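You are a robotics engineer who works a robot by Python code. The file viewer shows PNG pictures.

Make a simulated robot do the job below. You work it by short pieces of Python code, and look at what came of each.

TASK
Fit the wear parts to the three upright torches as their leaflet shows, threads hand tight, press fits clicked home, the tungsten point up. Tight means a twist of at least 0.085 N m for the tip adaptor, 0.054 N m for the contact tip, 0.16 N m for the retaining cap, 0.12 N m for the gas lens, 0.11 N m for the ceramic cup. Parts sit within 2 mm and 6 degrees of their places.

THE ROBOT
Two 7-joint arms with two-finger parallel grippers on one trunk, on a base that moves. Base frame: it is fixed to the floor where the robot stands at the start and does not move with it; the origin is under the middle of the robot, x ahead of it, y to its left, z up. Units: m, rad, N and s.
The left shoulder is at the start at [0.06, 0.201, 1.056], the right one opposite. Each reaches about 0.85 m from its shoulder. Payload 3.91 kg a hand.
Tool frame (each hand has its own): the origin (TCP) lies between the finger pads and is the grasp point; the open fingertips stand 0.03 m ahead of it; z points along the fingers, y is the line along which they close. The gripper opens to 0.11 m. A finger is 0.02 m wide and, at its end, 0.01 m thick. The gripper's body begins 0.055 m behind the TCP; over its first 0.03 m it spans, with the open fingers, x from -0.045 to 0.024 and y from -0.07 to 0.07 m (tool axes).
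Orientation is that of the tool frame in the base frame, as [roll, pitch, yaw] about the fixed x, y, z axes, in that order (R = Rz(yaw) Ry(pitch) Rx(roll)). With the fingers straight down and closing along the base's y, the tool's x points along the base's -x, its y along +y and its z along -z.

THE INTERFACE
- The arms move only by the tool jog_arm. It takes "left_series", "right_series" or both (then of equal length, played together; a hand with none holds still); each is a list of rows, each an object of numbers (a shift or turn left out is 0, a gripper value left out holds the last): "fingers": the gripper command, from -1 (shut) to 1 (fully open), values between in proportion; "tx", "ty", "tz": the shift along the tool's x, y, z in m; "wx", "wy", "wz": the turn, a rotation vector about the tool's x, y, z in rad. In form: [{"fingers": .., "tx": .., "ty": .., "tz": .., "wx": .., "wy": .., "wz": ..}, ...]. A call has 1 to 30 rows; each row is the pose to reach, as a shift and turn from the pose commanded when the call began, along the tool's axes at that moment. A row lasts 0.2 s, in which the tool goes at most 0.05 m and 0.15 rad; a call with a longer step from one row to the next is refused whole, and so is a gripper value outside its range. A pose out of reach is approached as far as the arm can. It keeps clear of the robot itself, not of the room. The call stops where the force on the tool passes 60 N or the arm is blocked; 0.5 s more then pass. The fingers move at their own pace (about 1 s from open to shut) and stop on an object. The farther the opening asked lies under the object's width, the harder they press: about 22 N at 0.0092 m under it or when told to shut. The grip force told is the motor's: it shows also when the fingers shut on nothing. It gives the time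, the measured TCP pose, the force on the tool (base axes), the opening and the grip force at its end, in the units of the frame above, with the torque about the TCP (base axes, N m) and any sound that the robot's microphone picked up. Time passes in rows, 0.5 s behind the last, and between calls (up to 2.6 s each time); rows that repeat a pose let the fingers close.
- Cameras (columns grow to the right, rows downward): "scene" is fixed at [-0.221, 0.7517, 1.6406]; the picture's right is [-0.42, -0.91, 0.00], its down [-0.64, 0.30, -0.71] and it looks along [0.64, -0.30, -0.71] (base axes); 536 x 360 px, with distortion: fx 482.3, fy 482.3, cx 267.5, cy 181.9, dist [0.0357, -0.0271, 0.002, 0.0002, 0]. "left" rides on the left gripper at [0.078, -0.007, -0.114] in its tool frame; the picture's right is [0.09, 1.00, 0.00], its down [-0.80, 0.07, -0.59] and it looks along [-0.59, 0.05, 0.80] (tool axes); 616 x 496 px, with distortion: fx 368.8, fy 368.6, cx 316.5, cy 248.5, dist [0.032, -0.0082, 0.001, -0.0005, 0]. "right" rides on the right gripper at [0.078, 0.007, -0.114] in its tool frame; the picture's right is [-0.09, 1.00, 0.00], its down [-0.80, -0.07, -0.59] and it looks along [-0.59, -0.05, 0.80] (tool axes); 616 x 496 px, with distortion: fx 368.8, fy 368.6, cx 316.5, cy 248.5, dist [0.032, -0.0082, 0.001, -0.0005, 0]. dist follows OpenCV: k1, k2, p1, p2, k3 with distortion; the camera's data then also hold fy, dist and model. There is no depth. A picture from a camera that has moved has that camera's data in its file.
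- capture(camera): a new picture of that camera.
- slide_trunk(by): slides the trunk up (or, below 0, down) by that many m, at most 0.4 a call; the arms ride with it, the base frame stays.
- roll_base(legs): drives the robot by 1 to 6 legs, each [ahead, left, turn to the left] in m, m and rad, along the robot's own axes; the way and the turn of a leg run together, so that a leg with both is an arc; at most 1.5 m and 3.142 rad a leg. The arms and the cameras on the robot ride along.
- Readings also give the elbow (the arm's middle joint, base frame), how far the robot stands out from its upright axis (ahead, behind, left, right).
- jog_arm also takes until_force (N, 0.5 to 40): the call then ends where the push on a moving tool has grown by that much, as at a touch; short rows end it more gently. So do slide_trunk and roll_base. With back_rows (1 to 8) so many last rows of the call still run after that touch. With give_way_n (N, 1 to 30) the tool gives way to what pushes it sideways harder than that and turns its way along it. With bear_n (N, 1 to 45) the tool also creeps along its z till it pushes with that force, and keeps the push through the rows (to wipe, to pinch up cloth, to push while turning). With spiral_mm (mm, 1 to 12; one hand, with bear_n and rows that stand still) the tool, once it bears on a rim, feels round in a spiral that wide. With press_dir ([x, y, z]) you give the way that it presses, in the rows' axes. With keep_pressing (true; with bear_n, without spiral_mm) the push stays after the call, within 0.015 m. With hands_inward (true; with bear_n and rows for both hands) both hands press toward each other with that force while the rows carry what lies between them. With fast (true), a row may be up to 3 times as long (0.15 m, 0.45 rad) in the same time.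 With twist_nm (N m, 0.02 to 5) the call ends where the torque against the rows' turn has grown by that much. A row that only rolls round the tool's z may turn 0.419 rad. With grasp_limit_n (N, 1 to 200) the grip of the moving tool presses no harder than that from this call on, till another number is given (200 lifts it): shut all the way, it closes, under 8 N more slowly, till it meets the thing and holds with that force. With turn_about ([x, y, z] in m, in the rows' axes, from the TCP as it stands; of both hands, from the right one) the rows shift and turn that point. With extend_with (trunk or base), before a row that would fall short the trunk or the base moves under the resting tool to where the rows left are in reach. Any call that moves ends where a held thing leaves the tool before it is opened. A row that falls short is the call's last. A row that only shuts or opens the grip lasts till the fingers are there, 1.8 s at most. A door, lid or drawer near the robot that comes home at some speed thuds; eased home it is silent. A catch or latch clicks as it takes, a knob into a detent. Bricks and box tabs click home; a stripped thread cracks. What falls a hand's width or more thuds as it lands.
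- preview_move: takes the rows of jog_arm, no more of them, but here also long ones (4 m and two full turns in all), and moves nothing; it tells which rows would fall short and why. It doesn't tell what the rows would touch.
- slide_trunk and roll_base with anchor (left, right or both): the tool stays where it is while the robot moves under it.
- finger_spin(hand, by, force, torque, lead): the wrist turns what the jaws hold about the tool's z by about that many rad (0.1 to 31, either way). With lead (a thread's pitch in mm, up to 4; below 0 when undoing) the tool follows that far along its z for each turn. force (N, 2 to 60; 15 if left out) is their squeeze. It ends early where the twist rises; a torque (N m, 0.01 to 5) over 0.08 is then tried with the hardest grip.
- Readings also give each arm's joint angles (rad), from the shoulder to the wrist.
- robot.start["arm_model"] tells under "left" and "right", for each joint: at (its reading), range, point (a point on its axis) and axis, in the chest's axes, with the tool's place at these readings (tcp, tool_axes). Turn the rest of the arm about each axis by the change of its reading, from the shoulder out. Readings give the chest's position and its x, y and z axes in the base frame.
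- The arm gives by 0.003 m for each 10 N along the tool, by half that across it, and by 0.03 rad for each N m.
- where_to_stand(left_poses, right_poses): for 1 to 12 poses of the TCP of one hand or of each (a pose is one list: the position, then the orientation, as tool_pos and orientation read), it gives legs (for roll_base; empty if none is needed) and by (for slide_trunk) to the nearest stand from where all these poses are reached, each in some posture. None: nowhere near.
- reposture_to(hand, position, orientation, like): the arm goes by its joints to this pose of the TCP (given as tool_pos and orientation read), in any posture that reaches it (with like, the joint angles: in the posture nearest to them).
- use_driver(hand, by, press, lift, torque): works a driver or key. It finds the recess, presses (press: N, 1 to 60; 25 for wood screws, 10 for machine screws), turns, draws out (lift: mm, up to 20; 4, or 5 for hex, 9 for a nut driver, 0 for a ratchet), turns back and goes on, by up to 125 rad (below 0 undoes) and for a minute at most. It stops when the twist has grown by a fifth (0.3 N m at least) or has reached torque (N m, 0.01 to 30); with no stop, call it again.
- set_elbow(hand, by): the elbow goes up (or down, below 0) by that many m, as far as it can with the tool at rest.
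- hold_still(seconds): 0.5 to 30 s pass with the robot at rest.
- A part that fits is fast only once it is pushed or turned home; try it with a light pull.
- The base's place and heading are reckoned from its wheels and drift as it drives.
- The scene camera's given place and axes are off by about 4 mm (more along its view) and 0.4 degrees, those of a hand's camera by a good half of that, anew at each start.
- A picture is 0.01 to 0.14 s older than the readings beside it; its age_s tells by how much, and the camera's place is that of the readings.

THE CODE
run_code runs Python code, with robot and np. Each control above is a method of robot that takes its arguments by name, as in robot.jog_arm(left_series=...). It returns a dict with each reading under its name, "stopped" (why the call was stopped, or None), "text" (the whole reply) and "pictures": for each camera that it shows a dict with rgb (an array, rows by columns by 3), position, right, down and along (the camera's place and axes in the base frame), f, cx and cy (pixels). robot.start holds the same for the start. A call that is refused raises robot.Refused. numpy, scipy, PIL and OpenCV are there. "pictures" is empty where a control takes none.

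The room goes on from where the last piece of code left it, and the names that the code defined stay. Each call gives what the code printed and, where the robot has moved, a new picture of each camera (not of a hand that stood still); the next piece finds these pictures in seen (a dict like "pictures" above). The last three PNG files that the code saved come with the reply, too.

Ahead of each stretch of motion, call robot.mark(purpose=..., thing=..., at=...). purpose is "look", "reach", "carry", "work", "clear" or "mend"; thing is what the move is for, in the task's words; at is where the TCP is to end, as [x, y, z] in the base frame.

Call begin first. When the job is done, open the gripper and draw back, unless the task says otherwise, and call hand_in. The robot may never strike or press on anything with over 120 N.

Request:
begin()

```text
The code runs in /workdir/runs/start0.
time: 0.0
left_tool_pos: [0.2496, 0.3697, 1.2358]
left_orientation: [3.14, -0.001, 3.14]
left_contact_force: [0.7, 0.2, 0.2]
left_torque: [0.01, 0.02, 0.0]
left_finger_gap: 0.11
left_gripper_force: 0.1
left_joint angles: [0.597, -0.342, 0.274, 1.569, -0.244, 1.778, -0.398]
left_elbow: [-0.0324, 0.2518, 1.3773]
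right_tool_pos: [0.3764, 0.0015, 1.2094]
right_orientation: [-3.14, -0.003, 3.141]
right_contact_force: [-0.2, 0.4, -0.4]
right_torque: [-0.03, -0.02, -0.02]
right_finger_gap: 0.1101
right_gripper_force: 0.0
right_joint angles: [-0.508, 0.435, 0.41, 1.292, -0.386, 1.726, 0.899]
right_elbow: [0.184, -0.2444, 1.3673]
trunk travel left (down, up): [-0.5, 0.09]
robot x, y, heading: [-0.0008, -0.0028, 0.002]
stands out: [0.43, 0.287, 0.44, 0.319]
chest position: [0.0019, 0.0002, 1.0547]
chest axes: [[1.0, 0.0, -0.001], [0.0, 1.0, -0.0006], [0.001, 0.0006, 1.0]]
at 0 s; pictures: scene, right, left
```

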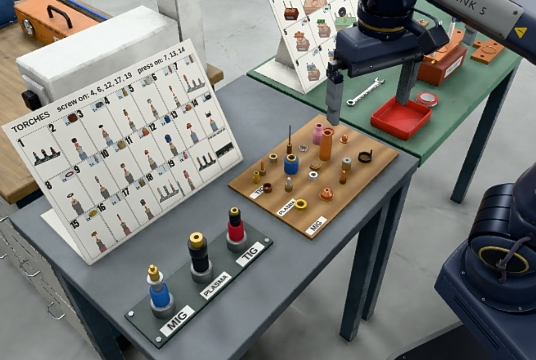

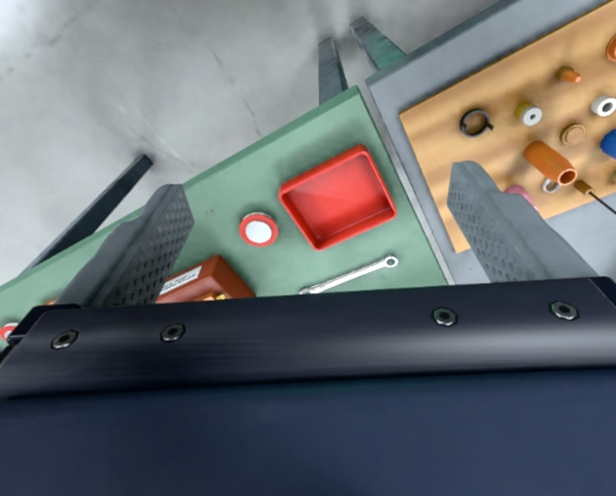

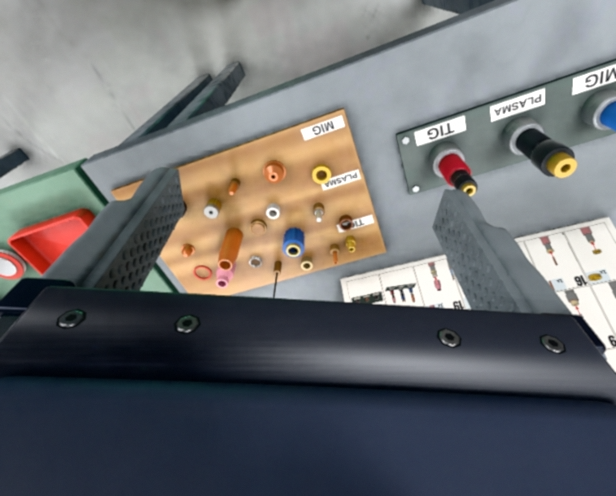

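```python
import cv2, os
from PIL import Image
print(robot.start.keys())
print(robot.start['text'])
for k,p in robot.start['pictures'].items():
    print(k, {a:(b if a!='rgb' else b.shape) for a,b in p.items()})
def save(rgb,name,box=None,s=1):
    im=rgb if box is None else rgb[box[1]:box[3],box[0]:box[2]]
    im=cv2.resize(np.ascontiguousarray(im),None,fx=s,fy=s,interpolation=cv2.INTER_CUBIC)
    Image.fromarray(im).save(name)
P=robot.start['pictures']
save(P['scene']['rgb'],'a.png',(0,50,260,280),5)
save(P['scene']['rgb'],'b.png',(220,100,410,250),6)
save(P['left']['rgb'],'c.png',(150,100,400,310),5)
print(robot.start['arm_model'])
```

```text
dict_keys(['stopped', 'text', 'time', 'left_tool_pos', 'left_orientation', 'left_contact_force', 'left_torque', 'left_finger_gap', 'left_gripper_force', 'left_joint angles', 'left_elbow', 'right_tool_pos', 'right_orientation', 'right_contact_force', 'right_torque', 'right_finger_gap', 'right_gripper_force', 'right_joint angles', 'right_elbow', 'trunk travel left (down, up)', 'robot x, y, heading', 'stands out', 'chest position', 'chest axes', 'pictures', 'arm_model'])
time: 0.0
left_tool_pos: [0.2496, 0.3697, 1.2358]
left_orientation: [3.14, -0.001, 3.14]
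left_contact_force: [0.7, 0.2, 0.2]
left_torque: [0.01, 0.02, 0.0]
left_finger_gap: 0.11
left_gripper_force: 0.1
left_joint angles: [0.597, -0.342, 0.274, 1.569, -0.244, 1.778, -0.398]
left_elbow: [-0.0324, 0.2518, 1.3773]
right_tool_pos: [0.3764, 0.0015, 1.2094]
right_orientation: [-3.14, -0.003, 3.141]
right_contact_force: [-0.2, 0.4, -0.4]
right_torque: [-0.03, -0.02, -0.02]
right_finger_gap: 0.1101
right_gripper_force: 0.0
right_joint angles: [-0.508, 0.435, 0.41, 1.292, -0.386, 1.726, 0.899]
right_elbow: [0.184, -0.2444, 1.3673]
trunk travel left (down, up): [-0.5, 0.09]
robot x, y, heading: [-0.0008, -0.0028, 0.002]
stands out: [0.43, 0.287, 0.44, 0.319]
chest position: [0.0019, 0.0002, 1.0547]
chest axes: [[1.0, 0.0, -0.001], [0.0, 1.0, -0.0006], [0.001, 0.0006, 1.0]]
scene {'position': array([-0.221 ,  0.7517,  1.6406]), 'right': array([-0.4217, -0.9067,  0.    ]), 'down': array([-0.6394,  0.2974, -0.7091]), 'along': array([ 0.6429, -0.299 , -0.7051]), 'f': 482.3, 'cx': 267.5, 'cy': 181.9, 'fy': 482.3, 'dist': array([ 0.0357, -0.0271,  0.002 ,  0.0002,  0.    ]), 'model': 'radial', 'age_s': 0.065, 'rgb': (360, 536, 3)}
right {'position': array([0.3005, 0.0081, 1.3234]), 'right': array([8.94e-02, 9.96e-01, 2.00e-04]), 'down': array([ 0.8015, -0.0721,  0.5937]), 'along': array([ 0.5913, -0.0529, -0.8047]), 'f': 368.8, 'cx': 316.5, 'cy': 248.5, 'fy': 368.6, 'dist': array([ 0.032 , -0.0082,  0.001 , -0.0005,  0.    ]), 'model': 'radial', 'age_s': 0.03, 'rgb': (496, 616, 3)}
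left {'position': array([0.1716, 0.3635, 1.3511]), 'right': array([-8.91e-02,  9.96e-01, -5.00e-04]), 'down': array([0.8005, 0.0719, 0.595 ]), 'along': array([ 0.5926,  0.0527, -0.8038]), 'f': 368.8, 'cx': 316.5, 'cy': 248.5, 'fy': 368.6, 'dist': array([ 0.032 , -0.0082,  0.001 , -0.0005,  0.    ]), 'model': 'radial', 'age_s': 0.048, 'rgb': (496, 616, 3)}
{'left': {'at': [0.59638, -0.34156, 0.27402, 1.56888, -0.24487, 1.77919, -0.39794], 'range': [[-2.25147, 2.25147], [-1.46608, 2.05949], [-2.56563, 2.56563], [0.03491, 2.6529], [-2.86234, 2.86234], [-2.00713, 2.00713], [-3.00197, 3.00197]], 'point': [[0.0591, 0.1457, -0.1508], [0.059, 0.2008, 0.0004], [0.0308, 0.2155, 0.0967], [-0.035, 0.25, 0.3213], [0.0551, 0.2879, 0.3421], [0.2464, 0.3683, 0.3862], [0.2464, 0.3683, 0.3162]], 'axis': [[-0.0009, 0.3423, 0.9396], [-0.5614, 0.7774, -0.2838], [0.278, -0.1458, -0.9495], [-0.3295, 0.9139, -0.2369], [-0.9018, -0.379, -0.2079], [-0.3875, 0.9219, 0.0003], [-0.0009, -0.0007, 1.0]], 'slides': [False, False, False, False, False, False, False], 'tcp': [0.2466, 0.3684, 0.1812], 'tool_axes': [[-1.0, 0.0, -0.0009], [0.0, 1.0, 0.0007], [0.0009, 0.0007, -1.0]]}, 'right': {'at': [-0.50737, 0.43406, 0.40945, 1.29137, -0.38554, 1.72543, 0.89972], 'range': [[-2.25147, 2.25147], [-1.46608, 2.05949], [-2.56563, 2.56563], [0.03491, 2.6529], [-2.86234, 2.86234], [-2.00713, 2.00713], [-3.00197, 3.00197]], 'point': [[0.0591, -0.1468, -0.151], [0.059, -0.2021, 0.0002], [0.0962, -0.2142, 0.0937], [0.183, -0.2425, 0.312], [0.2443, -0.1653, 0.3275], [0.3747, -0.0012, 0.3604], [0.3747, -0.0011, 0.2904]], 'axis': [[0.0009, 0.3435, -0.9392], [-0.4861, 0.8209, 0.2998], [0.3668, -0.1197, 0.9226], [-0.7618, 0.5307, 0.3717], [0.6145, 0.7735, 0.1551], [-0.783, 0.622, 0.0002], [0.0005, 0.001, -1.0]], 'slides':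 [False, False, False, False, False, False, False], 'tcp': [0.3748, -0.001, 0.1554], 'tool_axes': [[-1.0, 0.0002, -0.0005], [0.0002, 1.0, 0.001], [0.0005, 0.001, -1.0]]}}
at 0 s; pictures: a.png, b.png, c.png
```

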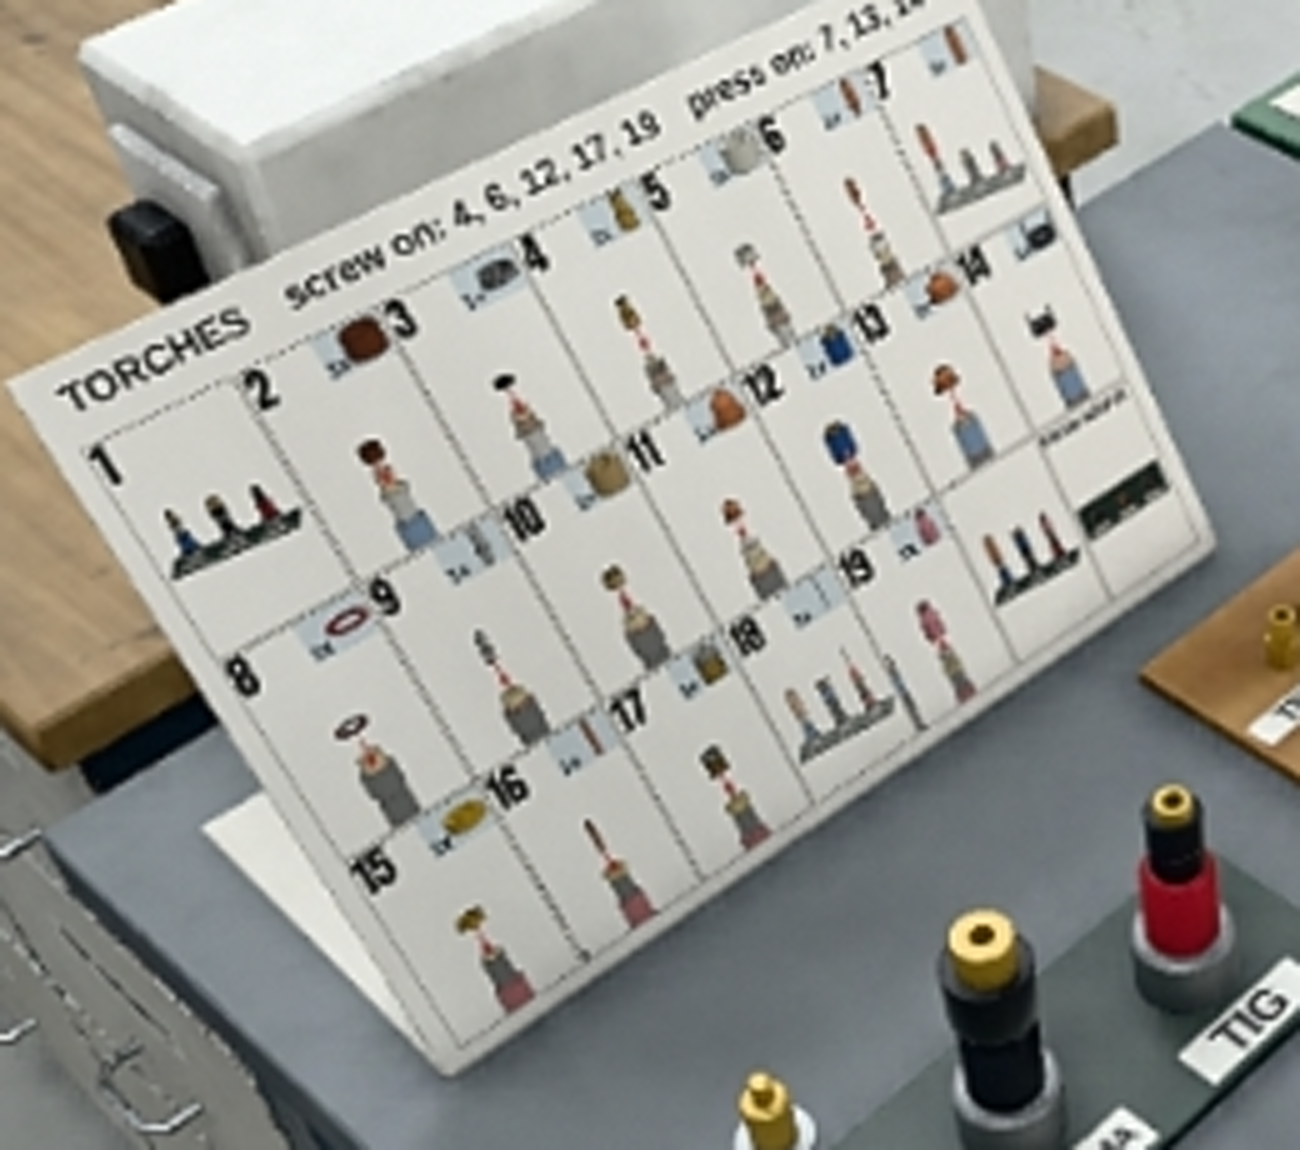

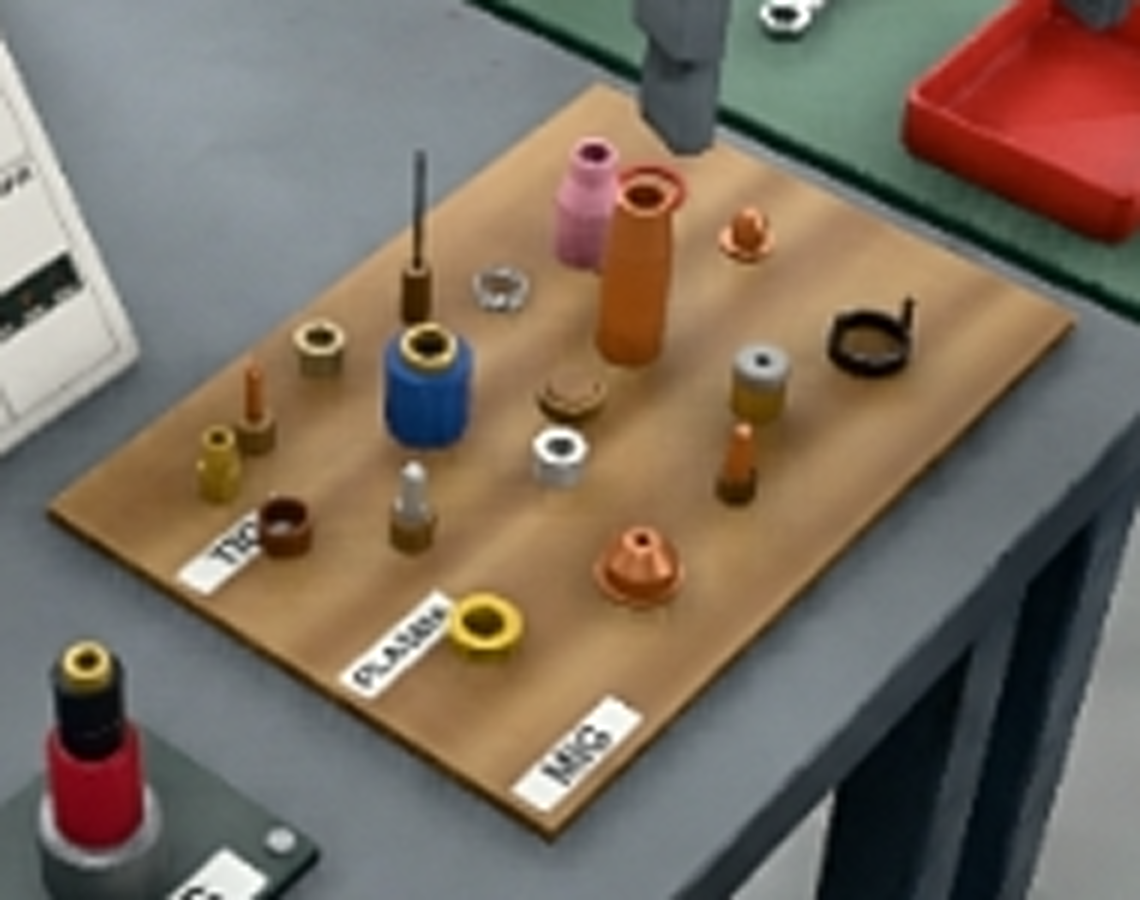

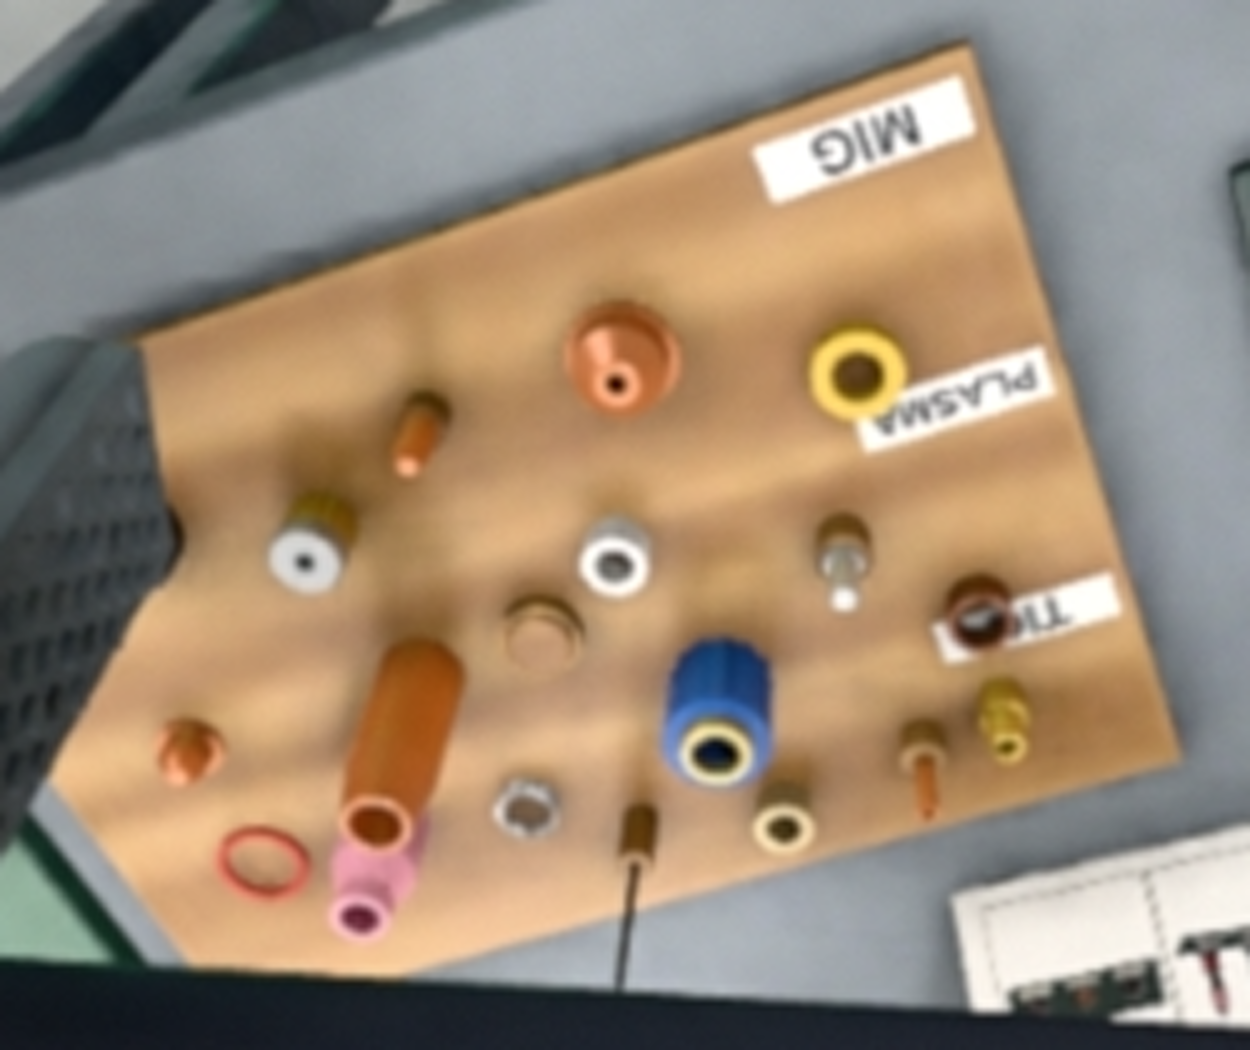

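```python
from scipy.spatial.transform import Rotation as Rot
from scipy.optimize import least_squares
def cap(cam,n=1):
    ims=[]
    for i in range(n):
        r=robot.capture(camera=cam); p=r['pictures'][cam]; ims.append(p['rgb'].astype(np.float32))
    q=dict(p); q['rgb']=np.clip(np.mean(ims,0)+.5,0,255).astype(np.uint8); q['f32']=np.mean(ims,0); q['r']={k:v for k,v in r.items() if k!='pictures'}
    return q
def Kof(p): return np.array([[p['f'],0,p['cx']],[0,p.get('fy',p['f']),p['cy']],[0,0,1.]])
def Rof(p):
    M=np.array([p['right'],p['down'],p['along']],float); u,s,v=np.linalg.svd(M); return u@v
def ray(p,uv):
    n=cv2.undistortPoints(np.array([[uv]],float),Kof(p),np.array(p['dist'],float))[0,0]
    d=Rof(p).T@np.array([n[0],n[1],1.]); return np.array(p['position'],float),d/np.linalg.norm(d)
def proj(p,X):
    X=np.atleast_2d(np.array(X,float)); c=(X-p['position'])@Rof(p).T
    x=c[:,0]/c[:,2]; y=c[:,1]/c[:,2]; k1,k2,p1,p2,k3=p['dist']; r2=x*x+y*y; g=1+k1*r2+k2*r2*r2+k3*r2**3
    xd=x*g+2*p1*x*y+p2*(r2+2*x*x); yd=y*g+p1*(r2+2*y*y)+2*p2*x*y
    return np.stack([p['f']*xd+p['cx'],p.get('fy',p['f'])*yd+p['cy']],1)
def onz(p,uv,z):
    o,d=ray(p,uv); return o+d*(z-o[2])/d[2]
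def tri(*obs):
    A=np.zeros((3,3));b=np.zeros(3);L=[]
    for p,uv in obs:
        o,d=ray(p,uv);M=np.eye(3)-np.outer(d,d);A+=M;b+=M@o;L.append((o,M))
    X=np.linalg.solve(A,b); return X,[float(np.linalg.norm(M@(X-o))) for o,M in L]
np.set_printoptions(precision=4,suppress=True,linewidth=160)
S0=cap('scene',12); L0=cap('left',8); R0=cap('right',8)
print(S0['r']['time'],R0['r']['time'])
def sb(x,y): return (220+(x+.5)/6-.5,100+(y+.5)/6-.5)
def lc(x,y): return (150+(x+.5)/5-.5,100+(y+.5)/5-.5)
pts={'trayA':((552,835),(970,40)),'trayB':((48,513),(1182,760)),'shield':((642,540),(617,384)),'yellow':((486,620),(858,374)),'tip':((743,428),(407,465)),'lens':((762,361),(305,562)),'diff':((560,446),(615,565)),'elec':((414,468),(844,598)),'brown':((285,513),(980,620)),'adapt':((218,437),(1008,746)),'collet':((254,366),(928,812)),'swirl':((320,337),(783,829)),'cap':((429,343),(716,753)),'washer':((501,286),(526,809)),'nozzle':((644,194),(376,824)),'cup':((594,152),(360,917)),'pnoz':((750,215),(184,768)),'oring':((651,187),(264,862)),'disc':((572,388),(541,638)),'wstand':((416,268),(636,858))}
for k,(a,b) in pts.items():
    X,e=tri((S0,sb(*a)),(L0,lc(*b))); print(k,X,np.round(e,4))
print('tig',tri((S0,(234.2,209.8)),(L0,(470,189))))
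print('pla',tri((S0,(196,236.5)),(L0,(565,167))))
save(S0['rgb'],'a.png',(0,50,260,280),5)
save(S0['rgb'],'b.png',(110,190,290,360),6)
save(L0['rgb'],'c.png',(330,50,616,330),4)
```

```text
Traceback (most recent call last):
  File "code2", line 30, in <module>
    print(S0['r']['time'],R0['r']['time'])
          ~~~~~~~^^^^^^^^
KeyError: 'time'
at 0 s; pictures: none, as the robot has not moved
```

```python
print(S0['r'])
def sb(x,y): return (220+(x+.5)/6-.5,100+(y+.5)/6-.5)
def lc(x,y): return (150+(x+.5)/5-.5,100+(y+.5)/5-.5)
pts={'trayA':((552,835),(970,40)),'trayB':((48,513),(1182,760)),'shield':((642,540),(617,384)),'yellow':((486,620),(858,374)),'tip':((743,428),(407,465)),'lens':((762,361),(305,562)),'diff':((560,446),(615,565)),'elec':((414,468),(844,598)),'brown':((285,513),(980,620)),'adapt':((218,437),(1008,746)),'collet':((254,366),(928,812)),'swirl':((320,337),(783,829)),'cap':((429,343),(716,753)),'washer':((501,286),(526,809)),'nozzle':((644,194),(376,824)),'cup':((594,152),(360,917)),'pnoz':((750,215),(184,768)),'oring':((651,187),(264,862)),'disc':((572,388),(541,638)),'wstand':((416,268),(636,858))}
for k,(a,b) in pts.items():
    X,e=tri((S0,sb(*a)),(L0,lc(*b))); print(k,X,np.round(e,4))
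print('tig',tri((S0,(234.2,209.8)),(L0,(470,189))))
print('pla',tri((S0,(196,236.5)),(L0,(565,167))))
save(S0['rgb'],'a.png',(0,50,260,280),5)
save(S0['rgb'],'b.png',(110,190,290,360),6)
save(L0['rgb'],'c.png',(330,50,616,330),4)
```

```text
{'stopped': None, 'text': 'taken', 'taken': ''}
trayA [0.3041 0.4093 0.8604] [0.0016 0.0016]
trayB [0.5226 0.5087 0.863 ] [0.0042 0.0042]
shield [0.3983 0.3221 0.8799] [0.0022 0.0022]
yellow [0.3929 0.3889 0.8725] [0.002 0.002]
tip [0.4218 0.2661 0.8936] [0.0018 0.0018]
lens [0.4624 0.232  0.8817] [0.0026 0.0026]
diff [0.4595 0.3223 0.875 ] [0.0023 0.0023]
elec [0.4496 0.3902 0.8999] [0.0021 0.0021]
brown [0.4677 0.4336 0.8779] [0.0017 0.0017]
adapt [0.5017 0.4459 0.8936] [0.0025 0.0025]
collet [0.5198 0.4228 0.906 ] [0.0027 0.0027]
swirl [0.5524 0.3797 0.8784] [0.0031 0.0031]
cap [0.5042 0.3566 0.9048] [0.0024 0.0024]
washer [0.5604 0.294  0.8675] [0.0031 0.0031]
nozzle [0.5116 0.2618 0.9399] [0.0026 0.0026]
cup [0.5705 0.2487 0.9146] [0.0029 0.0029]
pnoz [0.544  0.1873 0.8795] [0.0028 0.0028]
oring [0.5932 0.2045 0.8651] [0.0033 0.0033]
disc [0.4905 0.2996 0.8704] [0.0024 0.0024]
wstand [0.5604 0.3329 0.8902] [0.0021 0.0021]
tig (array([0.3513, 0.5549, 0.97  ]), [0.0012104402179899105, 0.0012104402179898095])
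pla (array([0.3133, 0.6414, 0.9793]), [0.0008726632559609794, 0.0008726632559608098])
at 0 s; pictures: a.png, b.png, c.png
```

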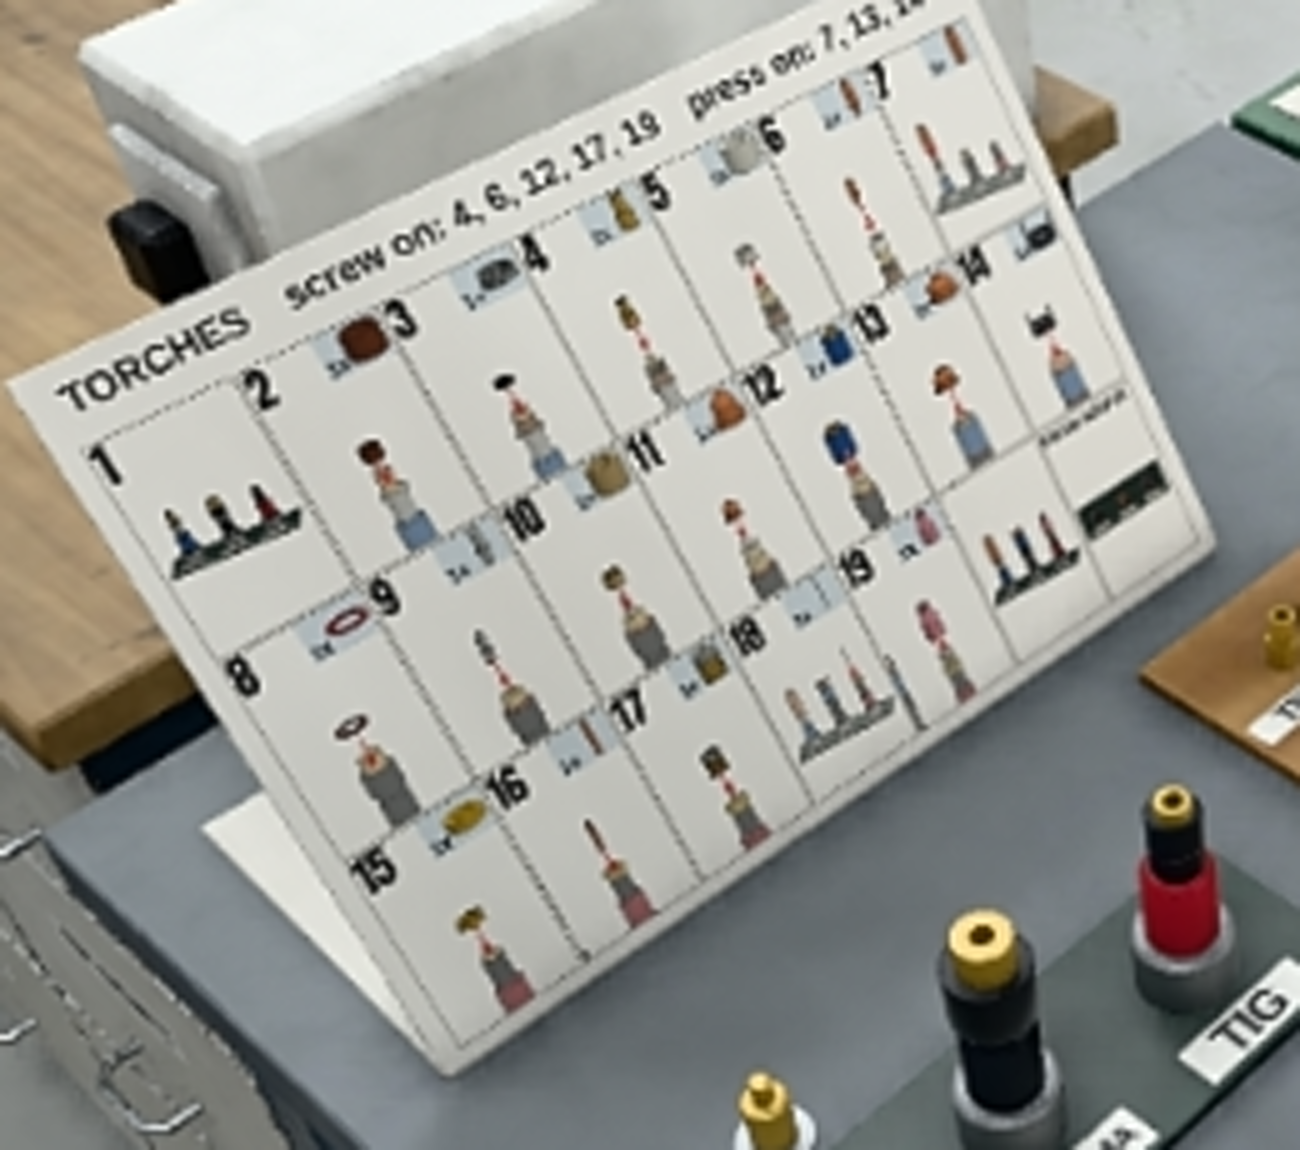

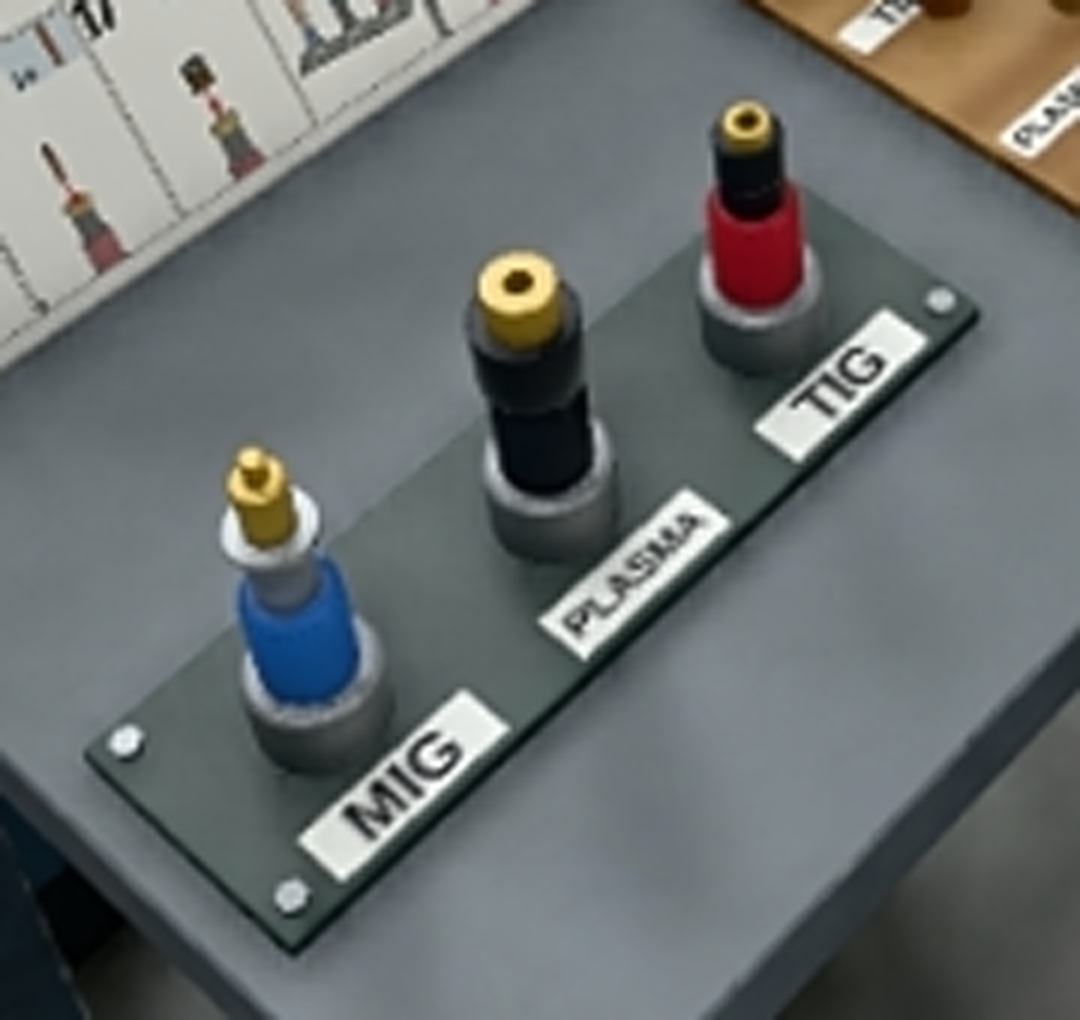

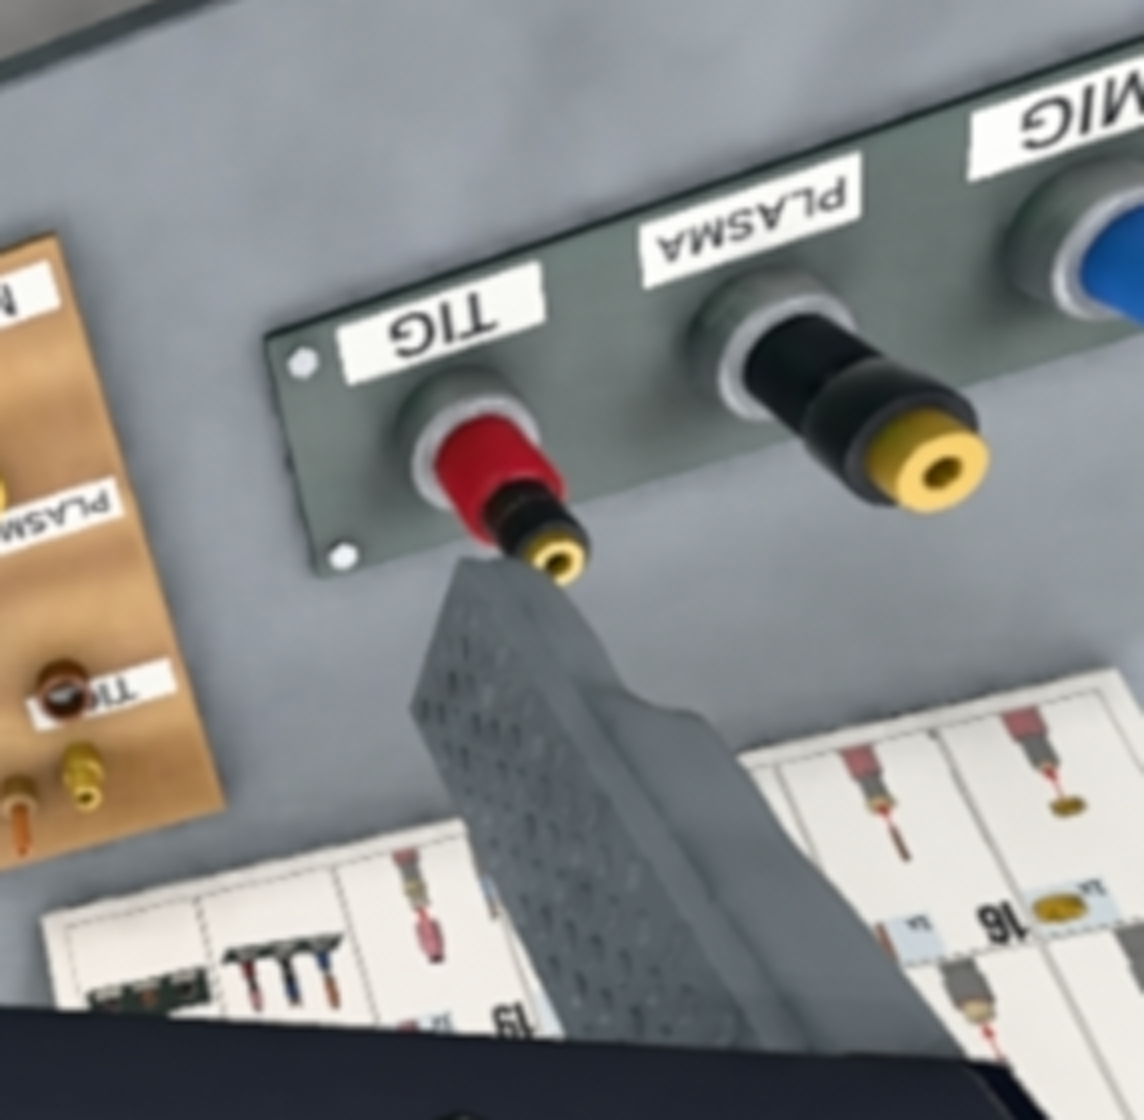

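```python
import time
BL,e=tri((S0,(89.5,265)),(L0,(609.4,217.4)));print(BL,e)
BR,e=tri((S0,(243,158.5)),(L0,(340.4,278.6)));print(BR,e)
u=(BR-BL);print(np.linalg.norm(u));u/=np.linalg.norm(u)
# top-left: on the ray, square to the bottom edge
o,d=ray(S0,(1.5,126)); t=((BL-o)@u)/(d@u); TL=o+t*d; print(TL,np.linalg.norm(TL-BL))
print('tungsten top', [ (z,proj(S0,[0.5604,0.3329,z])) for z in (0.89,0.93,0.94,0.95,0.96)], sb(420,152))
print('mig',[onz(S0,(110+252/6,190+457/6),z) for z in (0.97,0.98,0.99)])
save(S0['rgb'],'a.png',(0,0,536,360),3)
save(R0['rgb'],'c.png',(390,0,616,280),5)
print([m for m in dir(robot) if not m.startswith('_')])
```

```text
[0.4288 0.832  0.8644] [0.002530232008289532, 0.0025302320082896323]
[0.5886 0.4419 0.8638] [0.0029987660356352547, 0.0029987660356353635]
0.42153267493191365
[0.5623 0.8863 1.1255] 0.2982935138182009
tungsten top [(0.89, array([[288.4347, 143.5881]])), (0.93, array([[288.9597, 130.5122]])), (0.94, array([[289.0953, 127.1399]])), (0.95, array([[289.2327, 123.7247]])), (0.96, array([[289.372 , 120.2657]]))] (289.5833333333333, 124.91666666666667)
mig [array([0.2909, 0.7267, 0.97  ]), array([0.2832, 0.7271, 0.98  ]), array([0.2756, 0.7274, 0.99  ])]
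['Refused', 'start']
at 0 s; pictures: a.png, c.png
```

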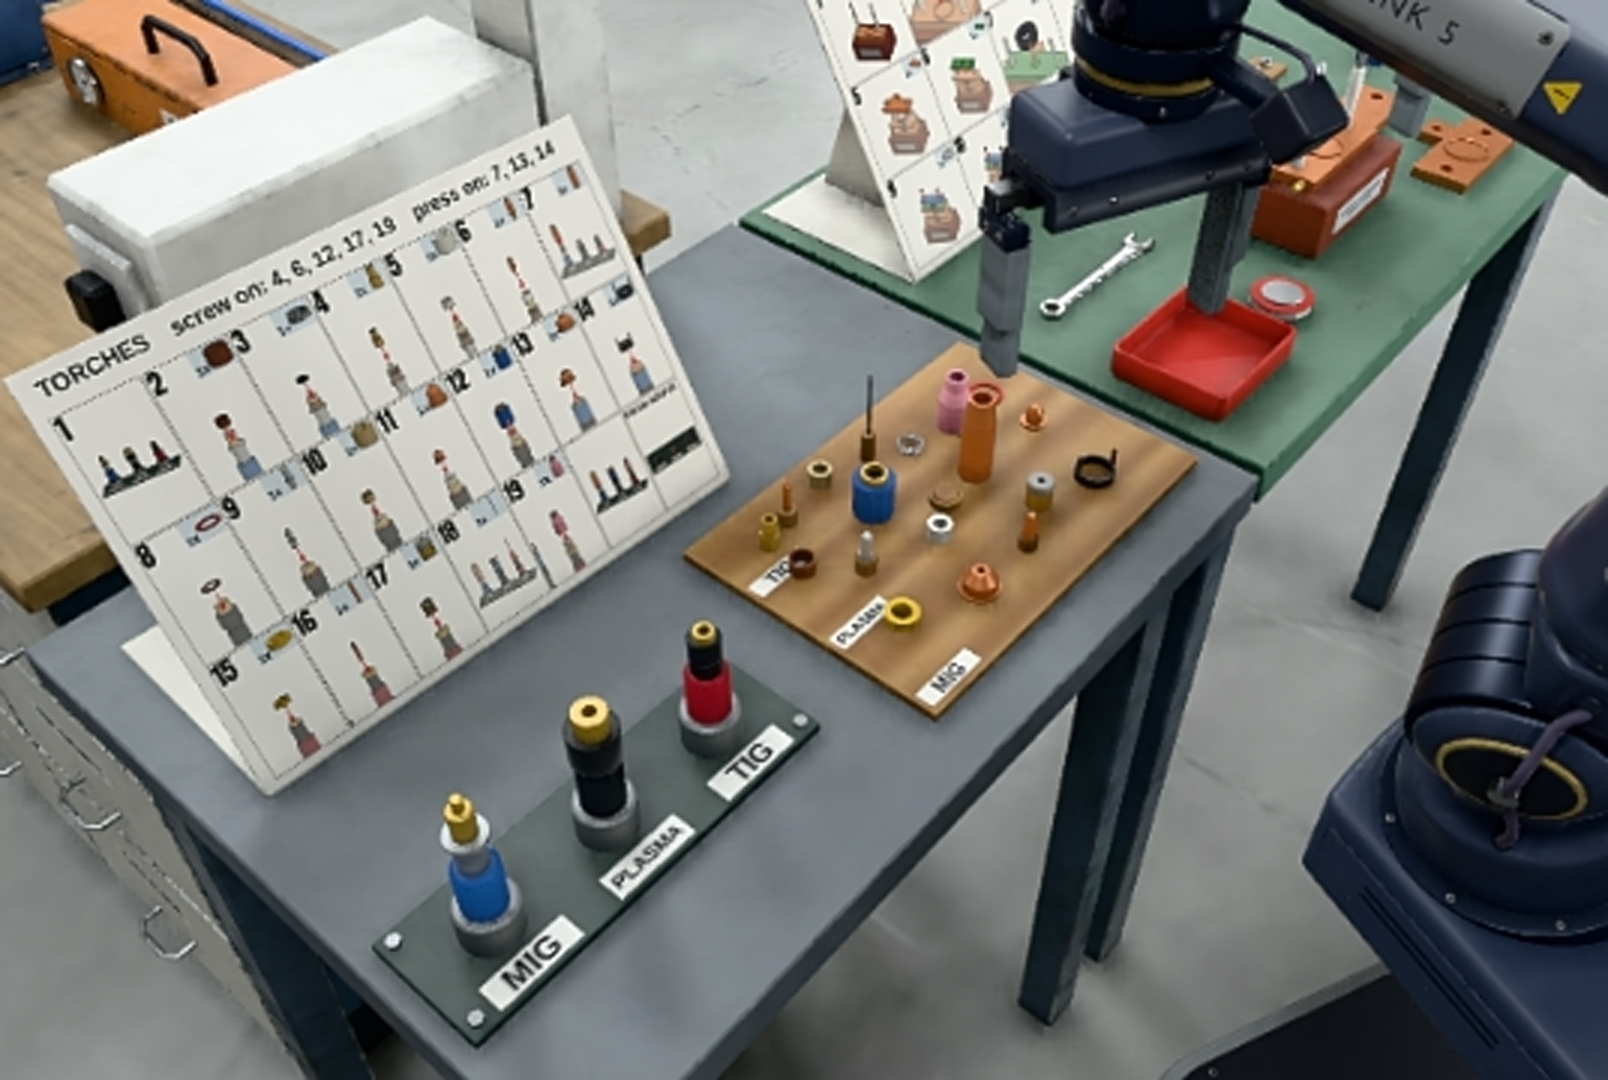

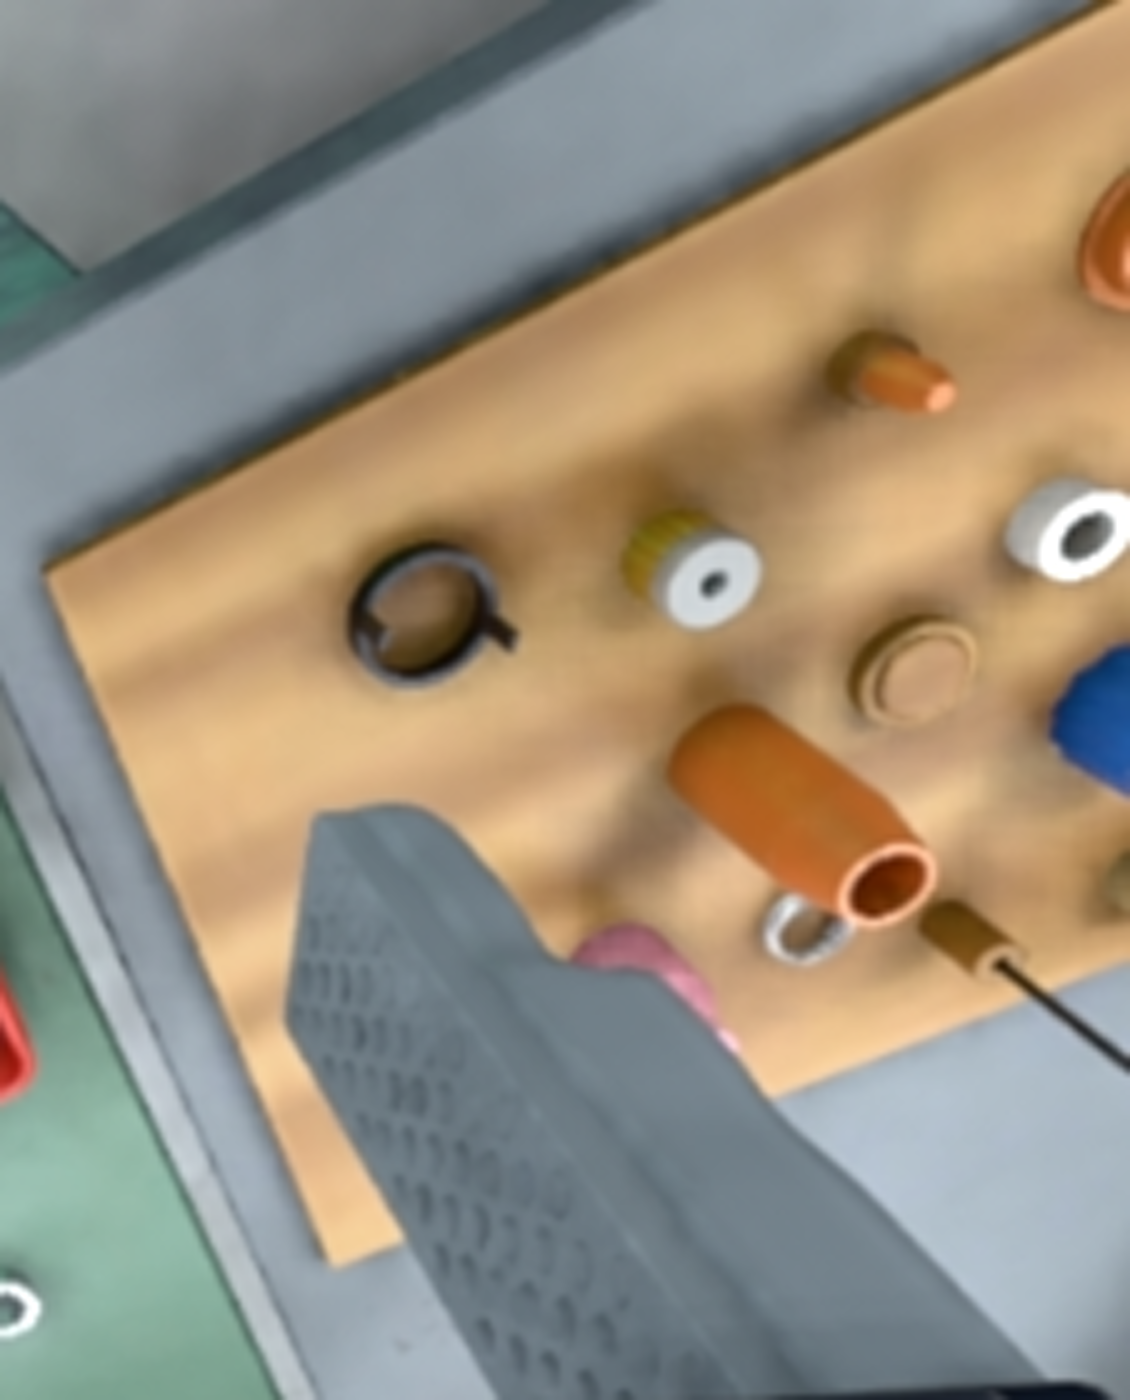

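```python
import pickle
D0=np.diag([-1.,1,-1])
def Rt(yaw,pitch=0.):  # degrees; yaw = way the camera looks, pitch = fingers tipped ahead
    return Rot.from_euler('z',yaw,degrees=True).as_matrix()@D0@Rot.from_euler('y',-pitch,degrees=True).as_matrix()
def Rm(o): return Rot.from_euler('xyz',o).as_matrix()
def gapcmd(g): return float(np.clip(g/0.11*2-1,-1,1))
class St: pass
st=St(); st.p=np.array(robot.start['left_tool_pos'],float); st.R=Rt(0); st.g=0.11; st.r=robot.start
LOG=[]
def row(p,R,g=None):
    t=st.R.T@(np.array(p)-st.p); w=Rot.from_matrix(st.R.T@R).as_rotvec()
    d=dict(tx=float(t[0]),ty=float(t[1]),tz=float(t[2]),wx=float(w[0]),wy=float(w[1]),wz=float(w[2]))
    if g is not None: d['fingers']=gapcmd(g)
    return d
def brief(r):
    p=np.array(r['left_tool_pos']); R=Rm(r['left_orientation'])
    print('t',r['time'],'pos',p,'d(mm)',np.round((p-st.p)*1e3,1),'dR(mrad)',np.round(Rot.from_matrix(R@st.R.T).as_rotvec()*1e3,1),'F',r['left_contact_force'],'T',r['left_torque'],'gap',r['left_finger_gap'],'grip',r['left_gripper_force'],'stop',r['stopped'])
    known=('time','left_','right_','trunk travel','robot x','stands out','chest')
    for l in r['text'].split('\n'):
        if not l.startswith(known) and l.strip(): print('   >',l)
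def play(poses,**kw):
    # poses: list of (p,R,g)
    r=None
    for i in range(0,len(poses),30):
        ch=poses[i:i+30]
        r=robot.jog_arm(left_series=[row(*q) for q in ch],**kw)
        st.r=r; LOG.append({k:v for k,v in r.items() if k!='pictures'})
        if r['stopped']: break
        st.p=np.array(ch[-1][0],float); st.R=ch[-1][1]
    for q in poses:
        if q[2] is not None: st.g=q[2]
    brief(r); return r
def plan(vias,R1=None,g=None,step=0.042,rstep=0.12,rad=0.04,rspan=(0.,1.),gspan=(0.,1.),nmin=2):
    P=[st.p.copy()]+[np.array(v,float) for v in vias]
    pts=[P[0]]
    for i in range(1,len(P)-1):
        a,b,c=P[i-1],P[i],P[i+1]; ri=rad[i-1] if isinstance(rad,(list,tuple)) else rad
        la=np.linalg.norm(a-b); lc_=np.linalg.norm(c-b)
        ra=min(ri,la*(0.9 if i==1 else .5)); rc=min(ri,lc_*(0.9 if i==len(P)-2 else .5))
        A=b+(a-b)/la*ra; C=b+(c-b)/lc_*rc
        for t in np.linspace(0,1,15): pts.append((1-t)**2*A+2*t*(1-t)*b+t*t*C)
    pts.append(P[-1]); pts=np.array(pts)
    s=np.r_[0,np.cumsum(np.linalg.norm(np.diff(pts,axis=0),axis=1))]; L=s[-1]
    R1=st.R if R1 is None else R1
    w=Rot.from_matrix(st.R.T@R1).as_rotvec()
    for n in range(nmin,120):
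        k=np.arange(n)+.5; v=np.minimum(1,np.minimum(k/2.2,(n-k)/2.8)); f=np.cumsum(v)/v.sum()
        out=[]
        for x in f:
            p=np.array([np.interp(x*L,s,pts[:,j]) for j in range(3)]) if L>1e-9 else P[0]
            y=np.clip((x-rspan[0])/(rspan[1]-rspan[0]),0,1); gg=None
            if g is not None: gg=st.g+(g-st.g)*np.clip((x-gspan[0])/(gspan[1]-gspan[0]),0,1)
            out.append((p,st.R@Rot.from_rotvec(w*y).as_matrix(),gg))
        pp=[st.p]+[o[0] for o in out]; RR=[st.R]+[o[1] for o in out]
        if max(np.linalg.norm(pp[i+1]-pp[i]) for i in range(n))<=step and max(Rot.from_matrix(RR[i].T@RR[i+1]).magnitude() for i in range(n))<=rstep: return out
def go(vias,R1=None,g=None,kw={},**k): return play(plan(vias,R1,g,**k),**kw)
CN=np.array([0.078,-0.007,-0.114]); CR=Rof(L0)@Rt(0)   # rows: camera axes in tool axes (rough)
def camat(p,R):
    q={k:L0[k] for k in ('f','fy','cx','cy','dist')}; q['position']=np.array(p)+R@CN; M=CR@R.T
    q['right'],q['down'],q['along']=M; return q
uL=(BR-BL)/np.linalg.norm(BR-BL); vL=(TL-BL)/np.linalg.norm(TL-BL); nL=np.cross(uL,vL); print(nL)
def leaf(a,b): return BL+uL*a+vL*b
for p,R in (((0.485,0.625,1.165),Rt(18,38)),((0.50,0.62,1.15),Rt(18,42)),((0.485,0.54,1.09),Rt(18,20))):
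    q=camat(p,R); print(p,'clear',(np.array(p)-BL)@nL)
    for b in (0.01,0.095,0.18,0.265): print(np.round(proj(q,[leaf(a,b) for a in (0.01,0.067,0.21,0.353,0.41)])).tolist())
    print(robot.preview_move(left_series=[row(p,R)])['text'])
```

```text
[-0.8099 -0.3324  0.4833]
(0.485, 0.625, 1.165) clear 0.16857441402980003
[[658.0, -167.0], [568.0, -170.0], [346.0, -176.0], [128.0, -184.0], [43.0, -187.0]]
[[625.0, -16.0], [542.0, -18.0], [338.0, -24.0], [138.0, -34.0], [59.0, -38.0]]
[[597.0, 114.0], [519.0, 111.0], [331.0, 104.0], [146.0, 94.0], [73.0, 90.0]]
[[572.0, 225.0], [500.0, 222.0], [325.0, 213.0], [153.0, 204.0], [84.0, 200.0]]
every row is in reach
(0.5, 0.62, 1.15) clear 0.150838619426907
[[731.0, -220.0], [628.0, -226.0], [370.0, -235.0], [118.0, -243.0], [19.0, -246.0]]
[[682.0, -40.0], [587.0, -43.0], [357.0, -51.0], [133.0, -62.0], [44.0, -67.0]]
[[638.0, 107.0], [553.0, 104.0], [347.0, 95.0], [147.0, 84.0], [66.0, 79.0]]
[[602.0, 227.0], [525.0, 223.0], [339.0, 213.0], [157.0, 202.0], [84.0, 198.0]]
every row is in reach
(0.485, 0.54, 1.09) clear 0.16058129269938995
[[668.0, 75.0], [597.0, 74.0], [421.0, 71.0], [251.0, 67.0], [183.0, 64.0]]
[[672.0, 178.0], [599.0, 176.0], [420.0, 171.0], [246.0, 166.0], [177.0, 164.0]]
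[[677.0, 284.0], [602.0, 281.0], [419.0, 275.0], [241.0, 269.0], [170.0, 267.0]]
[[683.0, 396.0], [606.0, 393.0], [418.0, 384.0], [235.0, 378.0], [163.0, 375.0]]
every row is in reach
at 0 s; pictures: scene
```

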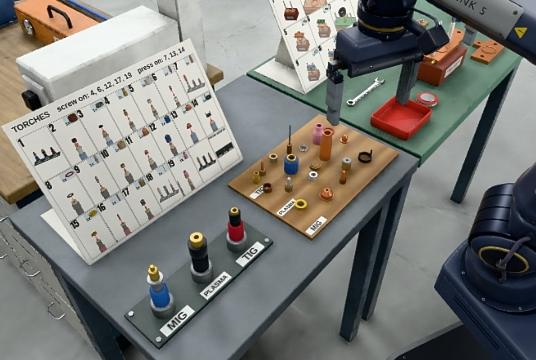

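```python
robot.mark(purpose='look',thing='leaflet',at=[0.485,0.625,1.165])
r=go([(0.485,0.625,1.165)],Rt(18,40))
V={}
def shot(name,n=6):
    q=cap('left',n); q['cmd']=(st.p.copy(),st.R.copy()); q['rd']=(np.array(st.r['left_tool_pos']),Rm(st.r['left_orientation'])); q['gap']=st.r['left_finger_gap']; q['st']={k:v for k,v in st.r.items() if k!='pictures'}
    V[name]=q; return q
q=shot('leaf1')
print(q['position'],st.p+st.R@CN, q['rd'][0]+q['rd'][1]@CN, r['pictures']['left']['position'])
im=q['rgb'][::-1,::-1]
save(im,'a.png',(20,230,320,496),5); save(im,'b.png',(290,230,590,496),5)
```

```text
t 3.4 pos [0.4839 0.6229 1.1652] d(mm) [-1.1 -2.1  0.2] dR(mrad) [-1.5  6.  -0.2] F [0.9, -0.3, 1.1] T [0.0, 0.01, -0.02] gap 0.11 grip 0.0 stop None
   > left joints allow a turn about the tool's z of: [2.618, -3.665]
Traceback (most recent call last):
  File "code6", line 9, in <module>
    print(q['position'],st.p+st.R@CN, q['rd'][0]+q['rd'][1]@CN, r['pictures']['left']['position'])
                                                                ~~~~~~~~~~~~~^^^^^^^^
KeyError: 'left'
at 3 s; pictures: scene, left
```

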